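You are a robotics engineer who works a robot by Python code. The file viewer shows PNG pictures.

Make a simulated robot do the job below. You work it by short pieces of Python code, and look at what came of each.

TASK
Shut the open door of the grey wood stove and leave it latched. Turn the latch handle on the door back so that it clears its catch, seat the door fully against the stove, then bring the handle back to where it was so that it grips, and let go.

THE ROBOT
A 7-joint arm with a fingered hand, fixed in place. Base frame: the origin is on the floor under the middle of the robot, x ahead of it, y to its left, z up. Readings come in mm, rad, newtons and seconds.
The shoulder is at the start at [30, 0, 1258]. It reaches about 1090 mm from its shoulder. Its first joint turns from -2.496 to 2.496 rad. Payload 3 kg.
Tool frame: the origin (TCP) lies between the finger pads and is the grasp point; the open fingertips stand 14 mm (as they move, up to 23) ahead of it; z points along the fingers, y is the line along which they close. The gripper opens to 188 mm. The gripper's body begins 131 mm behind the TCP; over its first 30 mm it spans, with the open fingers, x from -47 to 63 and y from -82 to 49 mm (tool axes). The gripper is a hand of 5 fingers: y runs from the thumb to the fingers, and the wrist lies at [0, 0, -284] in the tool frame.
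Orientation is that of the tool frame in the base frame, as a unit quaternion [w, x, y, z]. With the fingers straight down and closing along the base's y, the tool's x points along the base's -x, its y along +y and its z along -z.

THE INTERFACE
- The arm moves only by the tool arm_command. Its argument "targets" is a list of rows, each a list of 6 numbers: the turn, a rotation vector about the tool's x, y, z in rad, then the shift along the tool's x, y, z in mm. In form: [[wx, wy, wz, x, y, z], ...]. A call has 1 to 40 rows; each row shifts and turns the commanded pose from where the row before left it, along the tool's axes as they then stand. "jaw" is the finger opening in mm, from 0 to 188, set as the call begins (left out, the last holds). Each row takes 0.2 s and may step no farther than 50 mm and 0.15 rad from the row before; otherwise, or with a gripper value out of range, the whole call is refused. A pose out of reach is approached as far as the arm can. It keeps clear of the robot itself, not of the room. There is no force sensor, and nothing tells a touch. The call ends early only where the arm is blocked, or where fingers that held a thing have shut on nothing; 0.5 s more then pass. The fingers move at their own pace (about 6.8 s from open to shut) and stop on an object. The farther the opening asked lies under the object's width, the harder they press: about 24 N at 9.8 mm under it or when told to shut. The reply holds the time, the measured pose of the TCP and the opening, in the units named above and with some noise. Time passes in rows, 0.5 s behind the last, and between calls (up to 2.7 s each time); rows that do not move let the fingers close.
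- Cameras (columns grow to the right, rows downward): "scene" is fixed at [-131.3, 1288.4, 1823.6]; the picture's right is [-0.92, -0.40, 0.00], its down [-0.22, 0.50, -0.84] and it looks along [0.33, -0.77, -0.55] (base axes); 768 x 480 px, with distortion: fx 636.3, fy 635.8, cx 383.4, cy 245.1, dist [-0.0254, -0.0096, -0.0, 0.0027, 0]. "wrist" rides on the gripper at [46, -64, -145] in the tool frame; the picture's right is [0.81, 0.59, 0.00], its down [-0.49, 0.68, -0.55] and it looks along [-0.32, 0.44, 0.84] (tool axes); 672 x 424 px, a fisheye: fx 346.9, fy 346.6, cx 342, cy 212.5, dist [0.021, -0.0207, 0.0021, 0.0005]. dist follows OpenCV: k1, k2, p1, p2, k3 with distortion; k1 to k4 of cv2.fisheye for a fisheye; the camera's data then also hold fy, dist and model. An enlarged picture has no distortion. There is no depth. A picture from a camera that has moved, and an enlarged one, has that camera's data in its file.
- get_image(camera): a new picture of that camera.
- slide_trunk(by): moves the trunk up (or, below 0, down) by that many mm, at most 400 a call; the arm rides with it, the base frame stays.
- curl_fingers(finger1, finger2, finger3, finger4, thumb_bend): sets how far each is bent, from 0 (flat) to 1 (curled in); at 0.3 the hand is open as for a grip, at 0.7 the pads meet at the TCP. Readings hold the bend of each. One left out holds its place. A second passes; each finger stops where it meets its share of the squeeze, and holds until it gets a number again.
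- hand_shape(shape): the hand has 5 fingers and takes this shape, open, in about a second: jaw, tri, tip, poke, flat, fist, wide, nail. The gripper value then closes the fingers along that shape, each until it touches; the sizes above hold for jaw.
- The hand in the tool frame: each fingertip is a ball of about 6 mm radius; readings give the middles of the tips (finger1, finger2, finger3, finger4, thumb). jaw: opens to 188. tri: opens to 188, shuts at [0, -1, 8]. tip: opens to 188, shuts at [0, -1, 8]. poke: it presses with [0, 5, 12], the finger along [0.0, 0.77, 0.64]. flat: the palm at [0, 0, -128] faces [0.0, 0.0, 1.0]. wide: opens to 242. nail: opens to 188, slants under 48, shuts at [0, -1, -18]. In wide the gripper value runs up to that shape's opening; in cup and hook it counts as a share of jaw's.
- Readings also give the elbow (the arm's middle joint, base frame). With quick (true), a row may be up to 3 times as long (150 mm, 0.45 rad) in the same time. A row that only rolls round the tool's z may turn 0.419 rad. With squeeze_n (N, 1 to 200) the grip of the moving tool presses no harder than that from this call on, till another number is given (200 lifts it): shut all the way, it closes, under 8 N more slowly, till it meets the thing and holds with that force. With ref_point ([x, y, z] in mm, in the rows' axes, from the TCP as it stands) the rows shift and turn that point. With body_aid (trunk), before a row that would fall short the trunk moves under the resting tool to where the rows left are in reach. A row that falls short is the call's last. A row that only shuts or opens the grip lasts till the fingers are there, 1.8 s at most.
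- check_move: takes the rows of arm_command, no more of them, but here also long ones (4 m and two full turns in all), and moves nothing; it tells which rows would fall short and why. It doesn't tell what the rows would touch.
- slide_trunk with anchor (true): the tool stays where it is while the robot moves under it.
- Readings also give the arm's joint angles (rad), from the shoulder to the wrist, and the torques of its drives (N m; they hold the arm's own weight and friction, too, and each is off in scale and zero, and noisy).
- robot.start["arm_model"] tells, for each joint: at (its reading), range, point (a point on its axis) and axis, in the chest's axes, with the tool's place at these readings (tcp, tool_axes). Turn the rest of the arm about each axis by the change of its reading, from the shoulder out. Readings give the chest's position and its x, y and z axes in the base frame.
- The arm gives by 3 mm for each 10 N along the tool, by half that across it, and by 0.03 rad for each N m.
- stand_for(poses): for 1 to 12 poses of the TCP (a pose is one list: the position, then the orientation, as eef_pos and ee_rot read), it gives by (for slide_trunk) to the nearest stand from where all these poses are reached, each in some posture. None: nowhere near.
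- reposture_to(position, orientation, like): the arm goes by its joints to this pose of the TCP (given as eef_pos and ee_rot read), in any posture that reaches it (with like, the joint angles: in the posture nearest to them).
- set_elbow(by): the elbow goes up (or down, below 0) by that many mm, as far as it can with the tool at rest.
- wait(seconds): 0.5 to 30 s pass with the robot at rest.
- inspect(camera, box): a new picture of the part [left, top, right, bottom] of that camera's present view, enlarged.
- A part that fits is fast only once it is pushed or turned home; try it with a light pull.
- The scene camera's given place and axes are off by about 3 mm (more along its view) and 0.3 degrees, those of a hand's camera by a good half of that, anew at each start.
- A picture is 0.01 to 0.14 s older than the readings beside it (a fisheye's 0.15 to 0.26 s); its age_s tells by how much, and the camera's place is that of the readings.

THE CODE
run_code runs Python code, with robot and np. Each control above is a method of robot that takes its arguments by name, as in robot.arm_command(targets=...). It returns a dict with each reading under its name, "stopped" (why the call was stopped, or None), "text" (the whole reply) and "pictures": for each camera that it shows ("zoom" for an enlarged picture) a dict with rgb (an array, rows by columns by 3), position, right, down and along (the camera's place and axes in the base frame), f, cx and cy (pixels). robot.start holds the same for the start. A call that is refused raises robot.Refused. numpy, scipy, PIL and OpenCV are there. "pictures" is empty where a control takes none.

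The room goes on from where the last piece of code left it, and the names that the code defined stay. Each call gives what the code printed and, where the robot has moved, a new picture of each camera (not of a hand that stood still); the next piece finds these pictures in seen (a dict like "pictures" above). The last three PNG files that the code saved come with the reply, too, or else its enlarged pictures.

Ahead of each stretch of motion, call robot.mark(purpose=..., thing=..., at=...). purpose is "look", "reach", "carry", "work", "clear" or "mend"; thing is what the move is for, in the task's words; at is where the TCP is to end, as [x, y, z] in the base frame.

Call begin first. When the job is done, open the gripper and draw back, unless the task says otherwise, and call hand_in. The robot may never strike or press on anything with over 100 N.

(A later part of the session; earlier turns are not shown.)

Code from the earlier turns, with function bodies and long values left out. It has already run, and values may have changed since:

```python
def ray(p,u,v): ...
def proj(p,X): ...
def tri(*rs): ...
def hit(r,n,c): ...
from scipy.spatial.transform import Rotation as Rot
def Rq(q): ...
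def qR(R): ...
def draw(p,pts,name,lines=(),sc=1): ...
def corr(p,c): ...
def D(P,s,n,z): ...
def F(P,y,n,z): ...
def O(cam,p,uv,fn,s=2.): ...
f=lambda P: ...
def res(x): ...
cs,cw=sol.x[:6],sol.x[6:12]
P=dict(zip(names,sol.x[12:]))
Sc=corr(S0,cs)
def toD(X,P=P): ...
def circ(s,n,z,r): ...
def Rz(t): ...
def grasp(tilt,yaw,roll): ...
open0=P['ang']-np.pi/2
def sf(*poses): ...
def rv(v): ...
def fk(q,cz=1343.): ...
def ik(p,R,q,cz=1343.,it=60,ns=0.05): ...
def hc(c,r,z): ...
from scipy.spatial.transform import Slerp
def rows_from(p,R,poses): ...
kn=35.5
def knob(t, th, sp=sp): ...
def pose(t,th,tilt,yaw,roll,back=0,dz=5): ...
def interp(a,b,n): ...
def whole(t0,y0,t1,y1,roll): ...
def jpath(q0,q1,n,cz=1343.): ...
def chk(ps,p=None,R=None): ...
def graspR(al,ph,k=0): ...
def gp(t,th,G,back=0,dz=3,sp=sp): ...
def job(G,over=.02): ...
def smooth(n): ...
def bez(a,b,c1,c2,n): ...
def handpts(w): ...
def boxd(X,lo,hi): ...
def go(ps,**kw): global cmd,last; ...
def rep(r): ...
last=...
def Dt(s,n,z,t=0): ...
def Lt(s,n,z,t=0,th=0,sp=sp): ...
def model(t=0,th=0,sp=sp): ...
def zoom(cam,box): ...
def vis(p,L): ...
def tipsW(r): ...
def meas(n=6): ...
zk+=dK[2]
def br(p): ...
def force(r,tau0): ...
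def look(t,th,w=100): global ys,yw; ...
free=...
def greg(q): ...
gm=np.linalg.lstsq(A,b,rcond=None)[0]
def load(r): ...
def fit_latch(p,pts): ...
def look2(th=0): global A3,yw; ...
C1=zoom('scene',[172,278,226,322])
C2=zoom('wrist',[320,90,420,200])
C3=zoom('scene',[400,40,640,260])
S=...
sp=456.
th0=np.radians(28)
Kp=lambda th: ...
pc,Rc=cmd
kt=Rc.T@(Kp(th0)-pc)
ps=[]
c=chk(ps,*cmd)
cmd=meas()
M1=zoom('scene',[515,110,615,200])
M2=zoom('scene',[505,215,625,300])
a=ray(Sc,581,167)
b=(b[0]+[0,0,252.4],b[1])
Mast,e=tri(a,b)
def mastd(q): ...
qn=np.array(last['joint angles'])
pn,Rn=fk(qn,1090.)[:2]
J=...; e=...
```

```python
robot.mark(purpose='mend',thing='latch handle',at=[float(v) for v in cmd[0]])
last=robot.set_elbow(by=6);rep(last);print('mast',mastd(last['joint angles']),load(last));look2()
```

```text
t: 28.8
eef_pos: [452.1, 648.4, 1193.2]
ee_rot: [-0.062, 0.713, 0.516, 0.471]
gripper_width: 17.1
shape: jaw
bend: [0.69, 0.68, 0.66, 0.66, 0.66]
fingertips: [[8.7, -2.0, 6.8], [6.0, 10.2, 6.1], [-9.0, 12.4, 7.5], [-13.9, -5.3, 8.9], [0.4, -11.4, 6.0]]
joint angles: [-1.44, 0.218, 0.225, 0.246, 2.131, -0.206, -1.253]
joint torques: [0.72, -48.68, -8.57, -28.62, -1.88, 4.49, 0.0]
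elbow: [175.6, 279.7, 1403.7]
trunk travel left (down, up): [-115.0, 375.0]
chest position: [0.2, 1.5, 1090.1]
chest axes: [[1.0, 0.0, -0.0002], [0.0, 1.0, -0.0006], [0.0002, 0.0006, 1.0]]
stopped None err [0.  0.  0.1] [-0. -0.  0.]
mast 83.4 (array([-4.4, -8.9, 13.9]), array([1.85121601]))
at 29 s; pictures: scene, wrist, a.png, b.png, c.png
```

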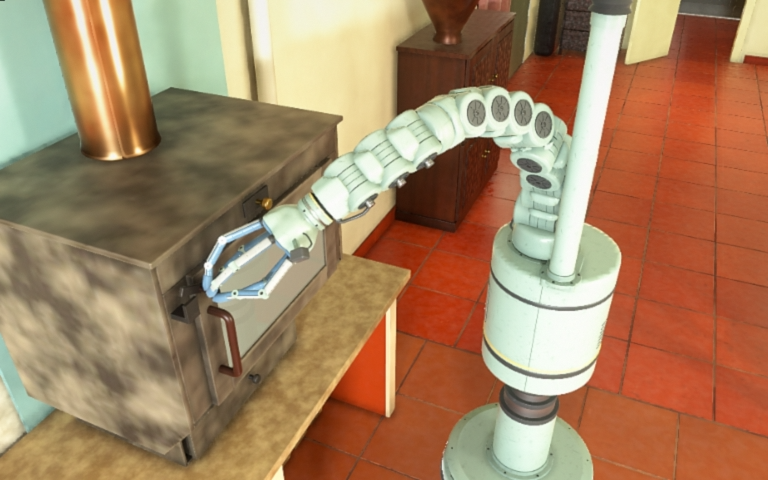

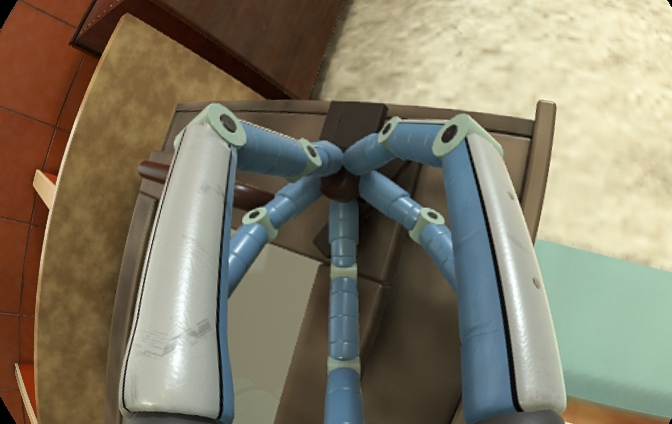

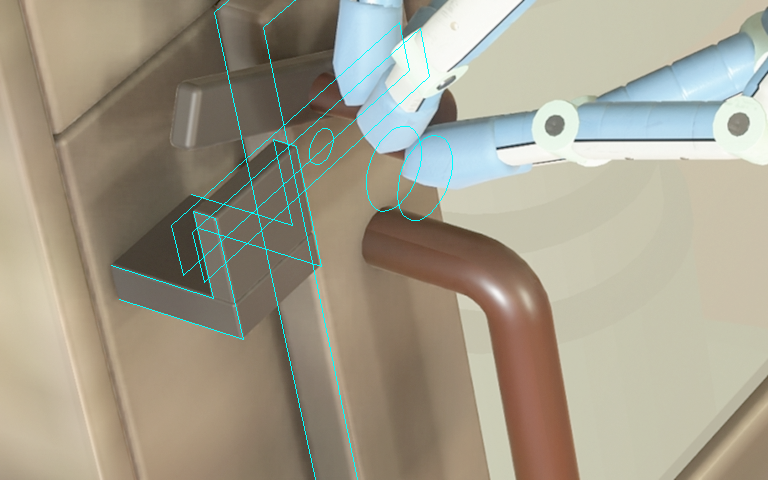

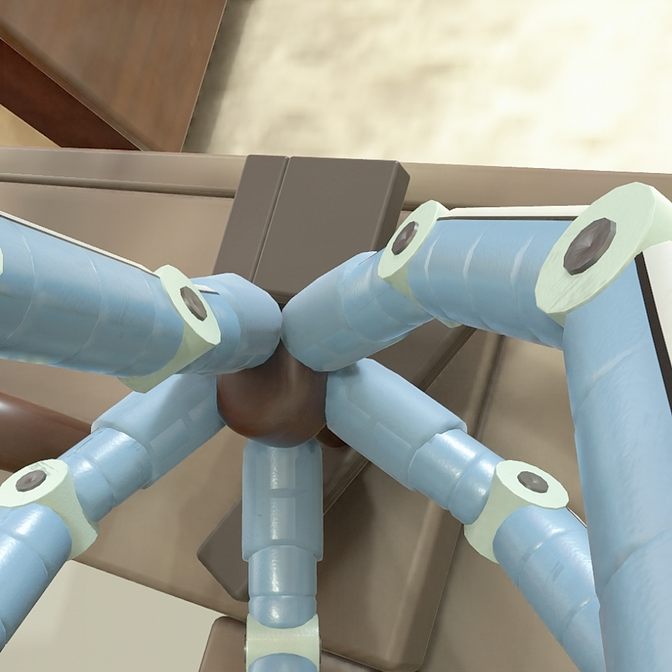

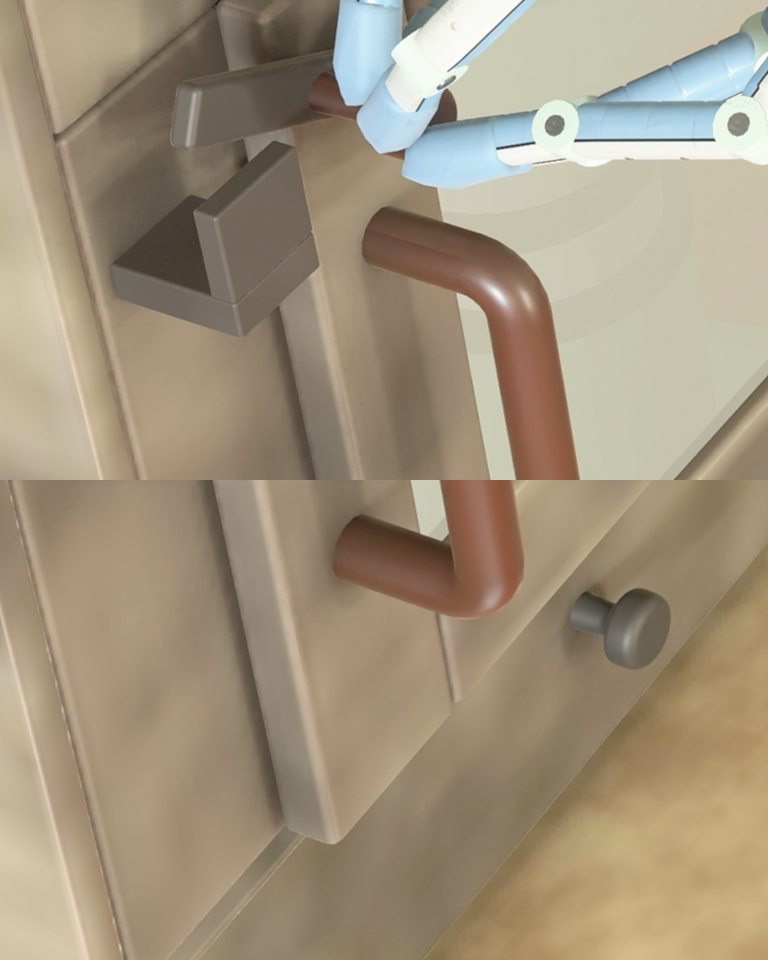

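```python
cmd=meas();pc,Rc=cmd;th0=np.radians(27.3);kt=Rc.T@(Kp(th0)-pc)
ps=[]
for k in np.linspace(0,1,8)[1:]:
    R=Rz(np.radians(4)*min(1,1.6*k))@Rc
    ps.append((Kp(th0*(1-k))-R@kt+[3*min(1,4*k),0,-5*min(1,2*k)],R))
q=np.array(last['joint angles']);off=fk(q,1090.)[0]-pc;Ro=fk(q,1090.)[1]@Rc.T
for p,R in ps:
    q,e=ik(p+off,Ro@R,q,1090.,it=8,ns=0);print(q.round(3),mastd(q))
c=chk(ps,*cmd);print(c)
if c.startswith('every'):
    robot.mark(purpose='work',thing='latch handle',at=[float(v) for v in Kp(0)-ps[-1][1]@kt])
    r=go(ps,jaw=0,squeeze_n=12);print('mast',mastd(last['joint angles']),load(last));look2()
```

```text
[-1.431  0.218  0.228  0.248  2.142 -0.198 -1.276] 84.0
[-1.422  0.218  0.231  0.251  2.152 -0.19  -1.298] 84.6
[-1.415  0.217  0.234  0.255  2.156 -0.183 -1.314] 85.2
[-1.408  0.217  0.237  0.259  2.164 -0.176 -1.334] 85.8
[-1.405  0.217  0.239  0.26   2.164 -0.172 -1.338] 86.0
[-1.404  0.217  0.239  0.262  2.156 -0.171 -1.329] 86.0
[-1.403  0.218  0.239  0.263  2.147 -0.169 -1.319] 86.0
every row is in reach
t: 30.7
eef_pos: [453.0, 649.3, 1184.2]
ee_rot: [-0.076, 0.691, 0.54, 0.474]
gripper_width: 16.0
shape: jaw
bend: [0.68, 0.67, 0.66, 0.67, 0.67]
fingertips: [[10.9, -3.8, 6.7], [7.9, 10.8, 6.3], [-9.2, 13.5, 7.2], [-13.2, -3.9, 7.8], [0.3, -12.0, 6.2]]
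joint angles: [-1.419, 0.213, 0.244, 0.264, 2.119, -0.173, -1.312]
joint torques: [2.15, -5.19, 1.09, -4.93, -0.54, -0.84, 0.14]
elbow: [185.5, 270.4, 1398.7]
joints allow a turn about the tool's z of: [4.363, -1.571]
trunk travel left (down, up): [-115.0, 375.0]
chest position: [-1.0, -1.7, 1091.9]
chest axes: [[1.0, 0.0, 0.0008], [0.0, 1.0, 0.0006], [-0.0008, -0.0006, 1.0]]
stopped None err [-2.2 -2.3 10.1] [ 0.004 -0.013 -0.   ]
mast 85.5 (array([ 9. ,  6.3, -6.1]), array([2.82739269]))
at 31 s; pictures: scene, wrist, a.png, b.png, c.png
```

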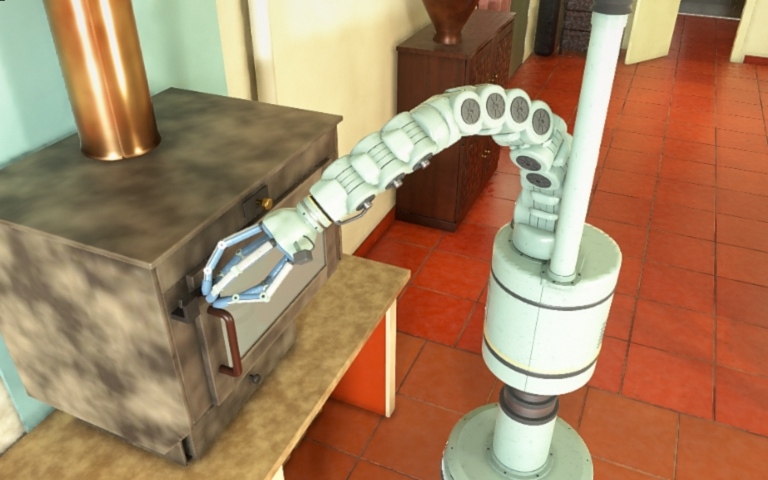

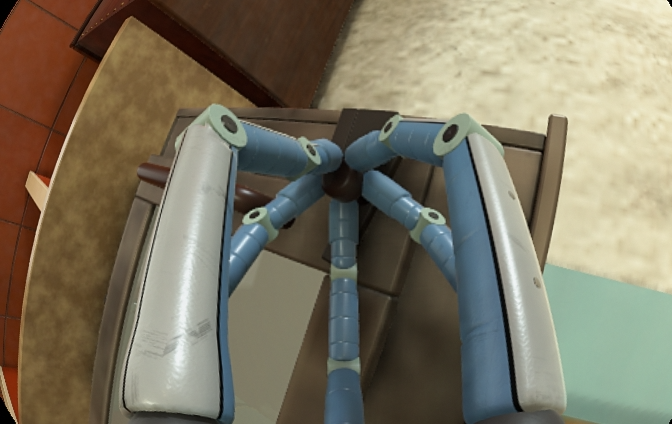

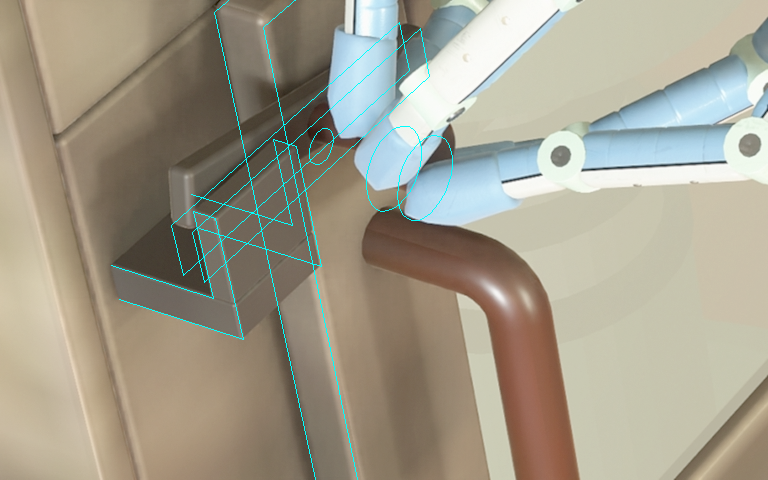

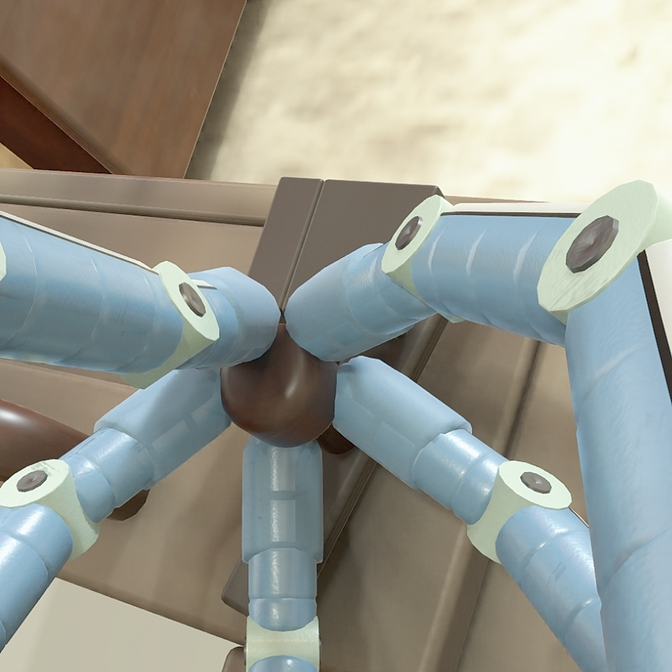

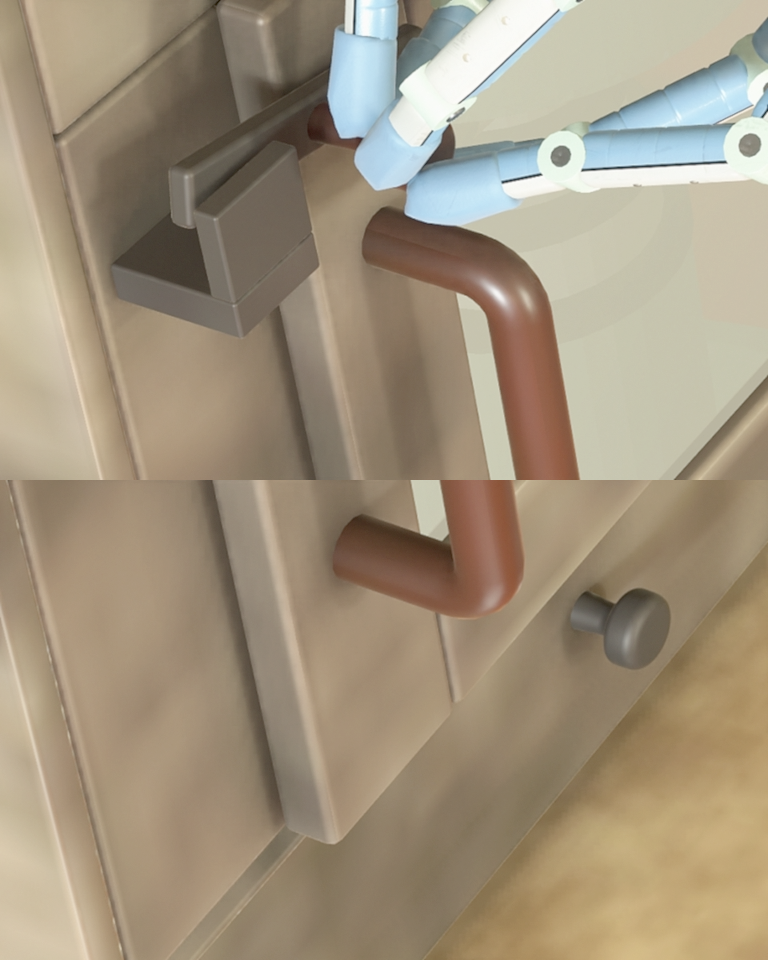

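```python
p,R=cmd;Kc=p+R@kt;ps=[]
for k in (.3,.6,.85,1):
    R2=Rz(np.radians(1)*k)@R@Rz(-np.radians(6)*k);ps.append((Kc+np.array([-.5,-.5,-9])*k-R2@kt,R2))
c=chk(ps,*cmd);print(c)
if c.startswith('every'):
    r=go(ps);print('mast',mastd(last['joint angles']),load(last));look2()
```

```text
every row is in reach
t: 32.0
eef_pos: [452.5, 650.1, 1175.8]
ee_rot: [-0.057, 0.657, 0.583, 0.475]
gripper_width: 16.9
shape: jaw
bend: [0.67, 0.66, 0.66, 0.68, 0.67]
fingertips: [[11.2, -4.4, 8.4], [9.0, 12.7, 7.7], [-9.2, 13.5, 7.2], [-10.7, -4.3, 6.2], [-0.5, -11.2, 6.2]]
joint angles: [-1.41, 0.215, 0.25, 0.267, 2.122, -0.164, -1.433]
joint torques: [2.42, 4.18, 2.16, 5.31, -0.21, -3.79, 0.05]
elbow: [193.5, 271.8, 1401.1]
joints allow a turn about the tool's z of: [4.538, -1.571]
trunk travel left (down, up): [-115.0, 375.0]
chest position: [-0.9, -1.6, 1091.8]
chest axes: [[1.0, 0.0, 0.0007], [0.0, 1.0, 0.0005], [-0.0007, -0.0005, 1.0]]
stopped None err [-2.1 -0.9 10.8] [ 0.002 -0.009  0.004]
mast 85.9 (array([  8. ,   5.9, -10.7]), array([5.88604699]))
at 32 s; pictures: scene, wrist, a.png, b.png, c.png
```

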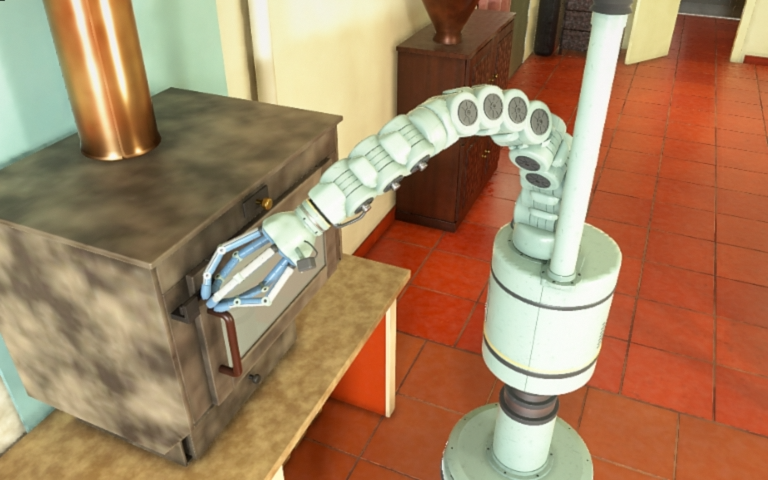

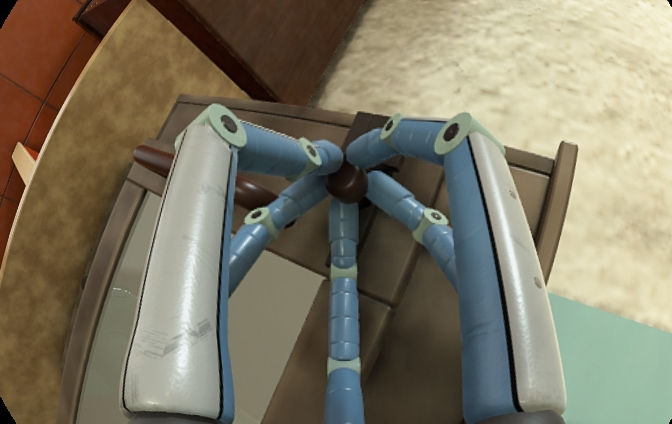

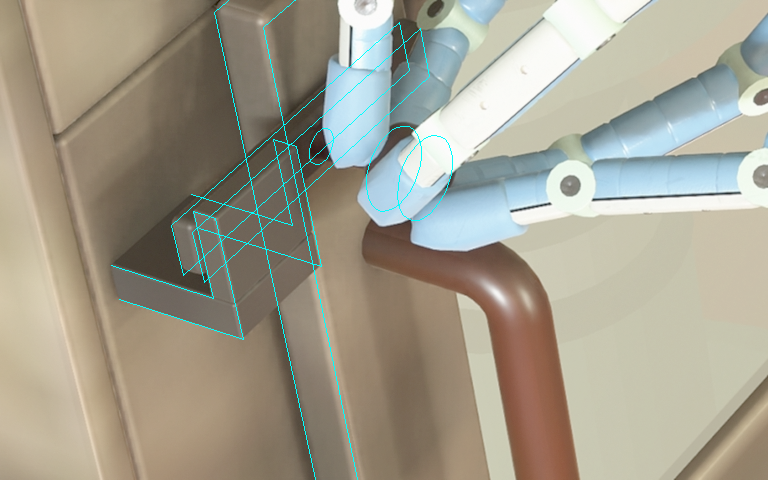

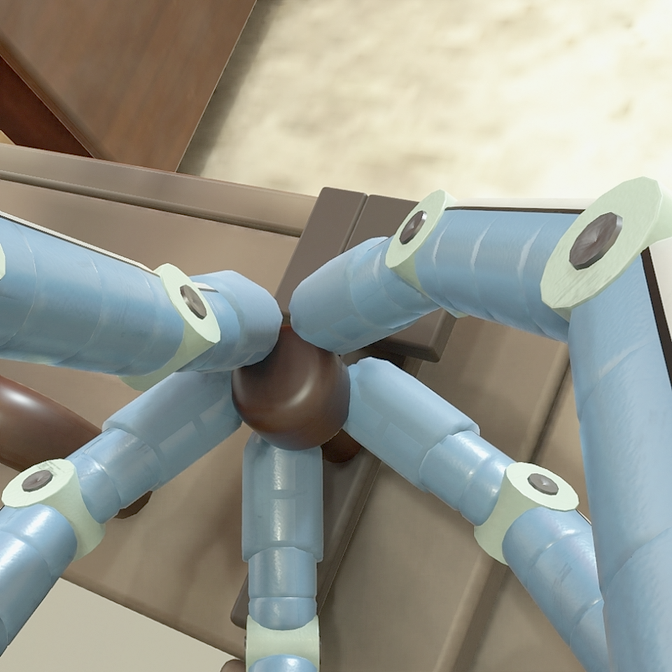

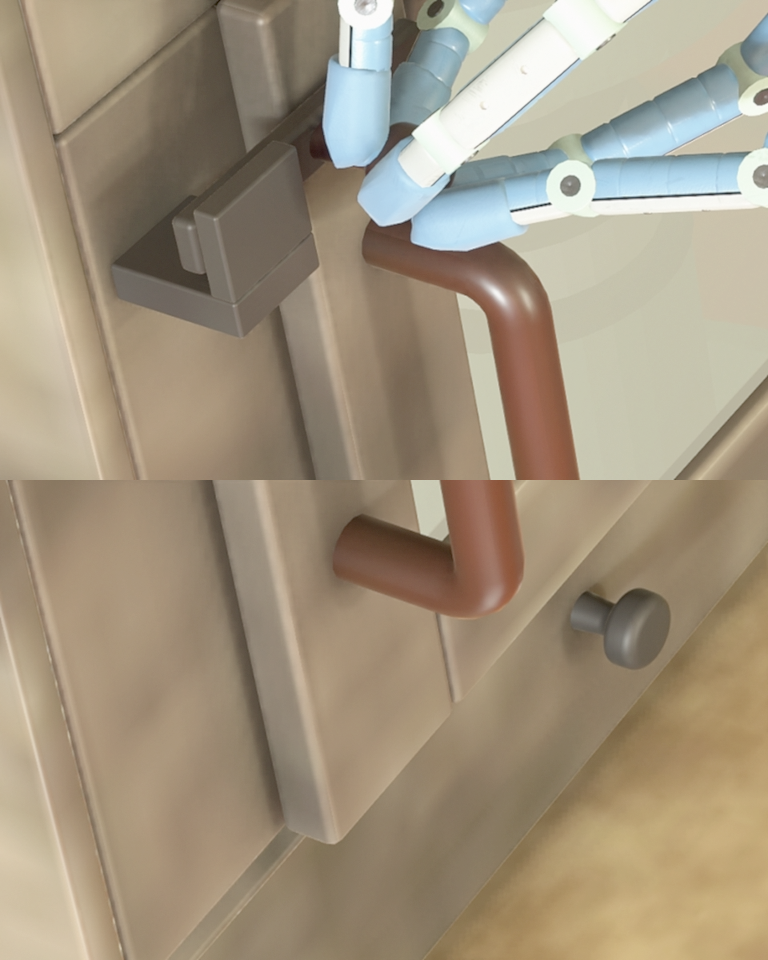

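```python
p,R=cmd;pm,Rm=meas();zt=R[:,2]
print('knob in tool',(Rm.T@(Kp(0)-pm)).round(1),'tool z',zt.round(2))
pa=p+[-4.5,-1,10]
rel=[(p+[-1,0,4],R),(p+[-3.5,-1,8.5],R),(pa,R),(pa-zt*3,R),(pa-zt*10,R),(pa-zt*22+[-1,0,0],R),(pa-zt*36+[-4,0,1],R)]
e0=rel[-1];e1=(e0[0]+[-95,-75,55],rv(np.array([-.12,.1,0]))@R)
away=bez(e0,e1,e0[0]-zt*40+[-8,0,0],e1[0]+[35,18,-22],10)
q=np.array(last['joint angles']);off=fk(q,1091.)[0]-pm;Ro=fk(q,1091.)[1]@Rm.T
for i,(pp,RR) in enumerate(rel+away):
    w=[22,32,42,42,42,42,42][i] if i<7 else min(130,42+12*(i-6))
    X=handpts(w);X[8::9,2]=7.5;X=X@RR.T+pp+[0,0,3]
    q,e=ik(pp+off,Ro@RR,q,1091.,it=8,ns=0)
    print(i,w,'knob',round(np.linalg.norm(X-Kp(0),axis=1).min()-17.5,1),'bar',round(boxd(X,[481.4,612,1168],[488,700,1183])-7,1),'catch',round(boxd(X,[473,670,1153],[510,700,1190])-7,1),'front',round(474-X[:,0].max()-7),'mast',mastd(q),q.round(2))
print(chk(rel+away,*cmd))
```

```text
knob in tool [1.7 1.3 3.9] tool z [ 0.56  0.63 -0.55]
0 22 knob -2.9 bar 0.1 catch 5.6 front -7 mast 85.4 [-1.41  0.22  0.25  0.27  2.13 -0.16 -1.44]
1 32 knob 2.3 bar 0.1 catch 5.6 front -7 mast 85.6 [-1.41  0.22  0.25  0.27  2.13 -0.17 -1.44]
2 42 knob 7.8 bar -2.5 catch 5.3 front -10 mast 85.5 [-1.41  0.22  0.25  0.27  2.14 -0.17 -1.44]
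3 42 knob 7.8 bar -0.8 catch 8.1 front -8 mast 86.0 [-1.41  0.21  0.25  0.27  2.12 -0.17 -1.43]
4 42 knob 9.3 bar 3.1 catch 14.8 front -4 mast 87.1 [-1.41  0.2   0.25  0.28  2.09 -0.17 -1.4 ]
5 42 knob 15.1 bar 11.3 catch 27.0 front 3 mast 89.2 [-1.41  0.19  0.25  0.29  2.05 -0.17 -1.35]
6 42 knob 26.3 bar 24.9 catch 43.0 front 14 mast 91.7 [-1.42  0.17  0.24  0.31  2.   -0.18 -1.3 ]
7 54 knob 36.2 bar 29.5 catch 51.3 front 16 mast 92.6 [-1.42  0.16  0.24  0.31  2.01 -0.19 -1.31]
8 66 knob 48.5 bar 38.1 catch 62.7 front 20 mast 94.1 [-1.43  0.15  0.24  0.31  2.03 -0.2  -1.32]
9 78 knob 61.6 bar 50.6 catch 76.1 front 25 mast 96.0 [-1.44  0.14  0.24  0.32  2.04 -0.21 -1.33]
10 90 knob 75.6 bar 65.6 catch 90.6 front 32 mast 98.3 [-1.45  0.13  0.24  0.32  2.06 -0.22 -1.35]
11 102 knob 90.0 bar 81.8 catch 105.5 front 40 mast 100.9 [-1.46  0.11  0.23  0.33  2.08 -0.24 -1.36]
12 114 knob 104.2 bar 98.2 catch 120.1 front 48 mast 103.5 [-1.47  0.1   0.23  0.33  2.1  -0.25 -1.37]
13 126 knob 117.7 bar 113.8 catch 133.7 front 55 mast 105.9 [-1.49  0.09  0.23  0.33  2.12 -0.27 -1.38]
14 130 knob 129.2 bar 127.6 catch 145.8 front 64 mast 107.8 [-1.5   0.08  0.22  0.33  2.14 -0.29 -1.39]
15 130 knob 138.7 bar 139.0 catch 156.0 front 73 mast 109.2 [-1.52  0.08  0.22  0.33  2.16 -0.3  -1.4 ]
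16 130 knob 145.8 bar 147.2 catch 163.5 front 80 mast 110.1 [-1.53  0.07  0.22  0.33  2.18 -0.31 -1.41]
every row is in reach
at 32 s; pictures: scene, wrist
```

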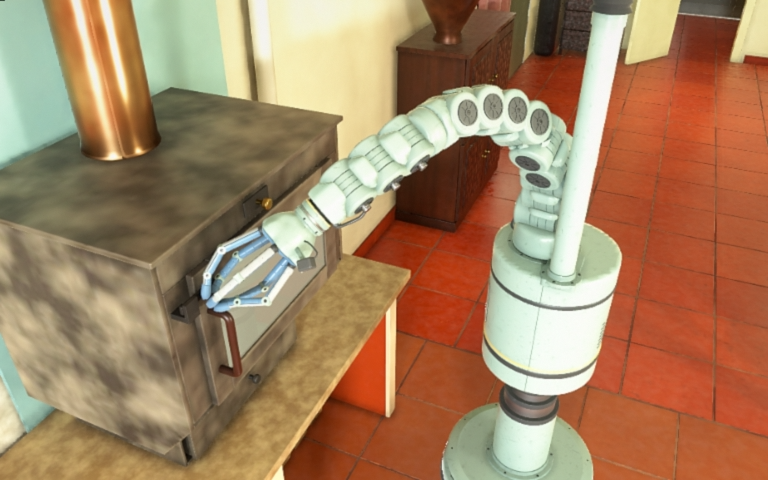

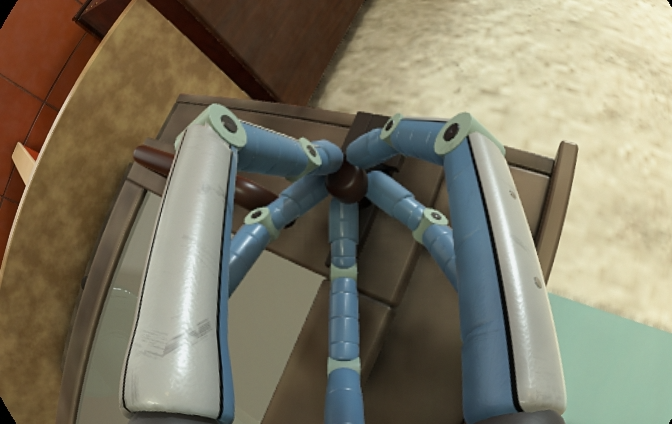

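```python
pa=p+[-5.5,-2,9]
e1=(pa-zt*36+[-105,-75,55],rv(np.array([-.12,.1,0]))@R)
robot.mark(purpose='clear',thing='latch handle',at=[float(v) for v in e1[0]])
r=go([(p+[-.5,0,2],R),(p+[-2,-.5,5],R),(p+[-4,-1.5,8],R),(pa,R)],jaw=37)
pm,Rm=np.array(r['eef_pos']),Rq(r['ee_rot']);ko=Rm.T@(Kp(0)-pm);ft=np.array(r['fingertips'])
gap=np.linalg.norm(ft[:,:2]-ko[:2],axis=1)-17.5;print('knob in tool',ko.round(1),'gaps',gap.round(1))
if not r['stopped'] and gap.min()>1:
    s=Slerp([0,1],Rot.from_matrix([R,e1[1]]));c1=pa-zt*60+[-10,0,0];c2=e1[0]+[45,20,-25]
    away=[((1-k)**3*pa+3*(1-k)**2*k*c1+3*(1-k)*k*k*c2+k**3*e1[0],s(k).as_matrix()) for k in (.05,.12,.21,.32,.44,.56,.68,.79,.88,.95,1)]
    c=chk(away,*cmd);print(c)
    if c.startswith('every'): r=go(away,jaw=120)
look2()
```

```text
t: 33.5
eef_pos: [448.6, 649.6, 1175.5]
ee_rot: [-0.055, 0.658, 0.585, 0.471]
gripper_width: 37.9
shape: jaw
bend: [0.62, 0.62, 0.62, 0.62, 0.62]
fingertips: [[23.9, -7.5, 8.3], [14.8, 19.5, 8.5], [-15.0, 20.3, 6.7], [-23.3, -7.6, 7.3], [0.0, -24.2, 6.7]]
joint angles: [-1.412, 0.211, 0.248, 0.271, 2.124, -0.166, -1.433]
joint torques: [-0.01, -16.31, -2.89, -6.14, -0.42, -0.16, 0.17]
elbow: [191.6, 271.9, 1398.2]
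joints allow a turn about the tool's z of: [4.538, -1.571]
trunk travel left (down, up): [-115.0, 375.0]
chest position: [-0.7, 0.1, 1091.2]
chest axes: [[1.0, 0.0, 0.0001], [0.0, 1.0, 0.0], [-0.0001, 0.0, 1.0]]
stopped None err [-0.5  0.6  1.5] [-0.007 -0.005  0.004]
knob in tool [1.8 4.5 6.2] gaps [ 7.6  2.3  5.6 10.4 11.3]
every row is in reach
t: 36.2
eef_pos: [324.4, 550.8, 1248.0]
ee_rot: [-0.045, 0.683, 0.606, 0.405]
gripper_width: 118.9
shape: jaw
bend: [0.44, 0.45, 0.44, 0.45, 0.45]
fingertips: [[62.2, -19.8, 8.7], [38.8, 53.4, 7.5], [-39.7, 54.3, 6.5], [-63.0, -19.6, 6.9], [-0.6, -66.4, 6.8]]
joint angles: [-1.501, 0.068, 0.185, 0.346, 2.213, -0.297, -1.381]
joint torques: [-1.47, -14.57, -3.22, -5.73, -0.46, 0.42, 0.13]
elbow: [125.3, 174.4, 1484.8]
joints allow a turn about the tool's z of: [4.538, -1.571]
trunk travel left (down, up): [-115.0, 375.0]
chest position: [-0.5, 0.2, 1091.5]
chest axes: [[1.0, 0.0, -0.0001], [0.0, 1.0, -0.0001], [0.0001, 0.0001, 1.0]]
stopped None err [ 0.3 -0.7 -0.8] [ 0.    -0.008  0.001]
at 36 s; pictures: scene, wrist, a.png, b.png, c.png
```

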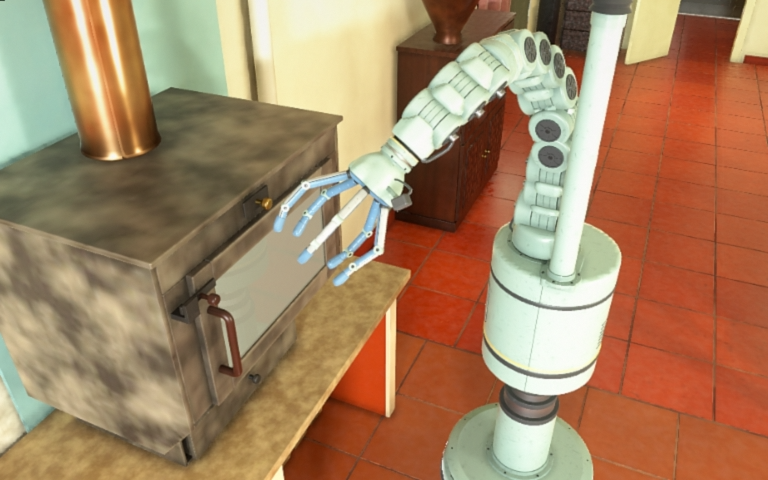

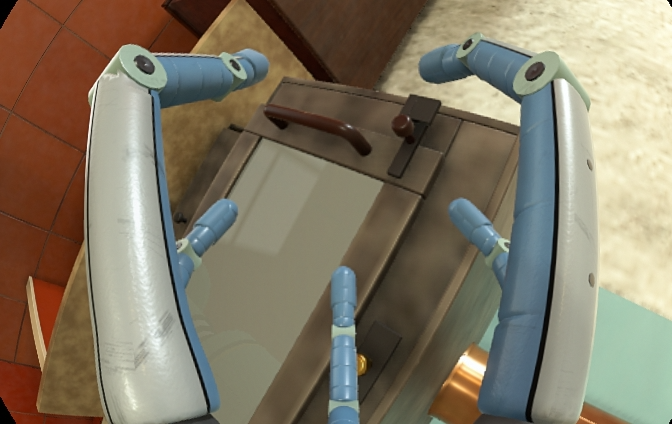

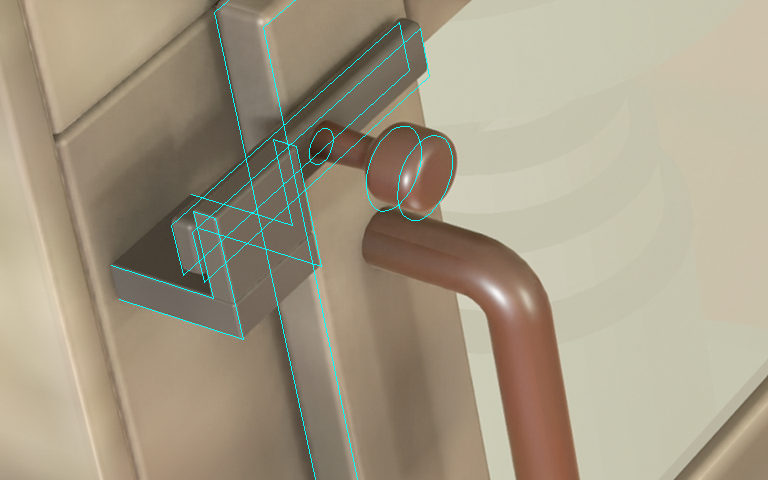

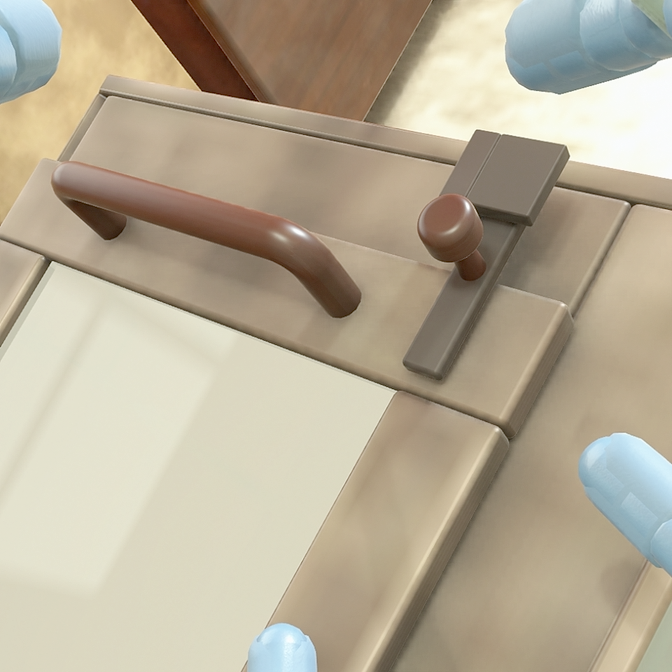

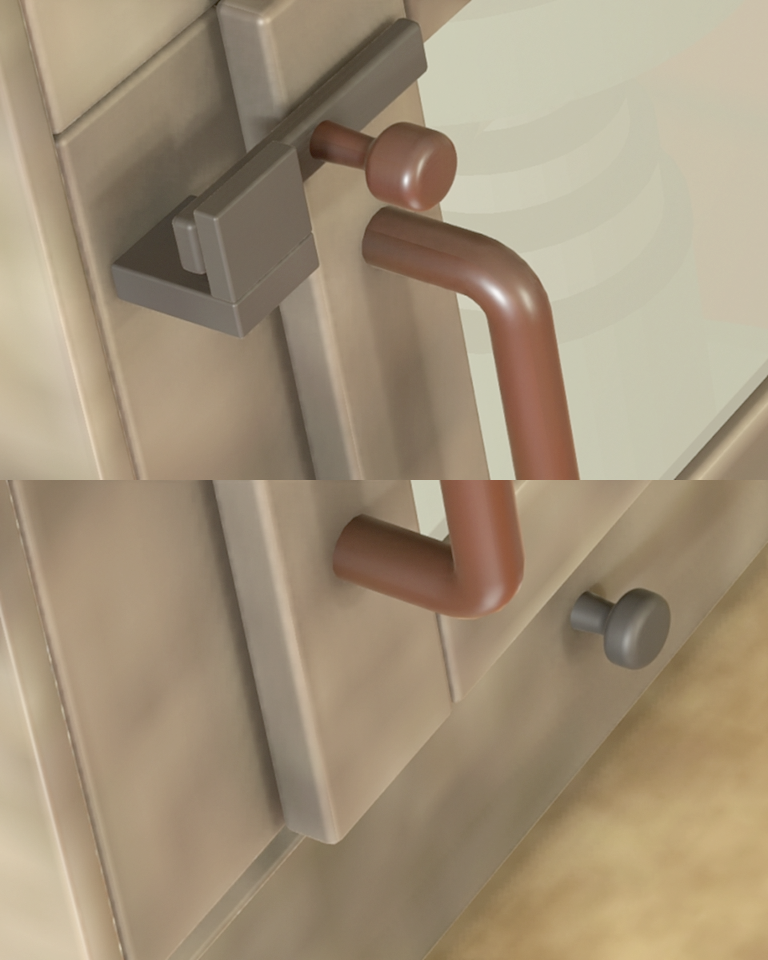

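Request:
hand_in()

```text
Handed in.
```

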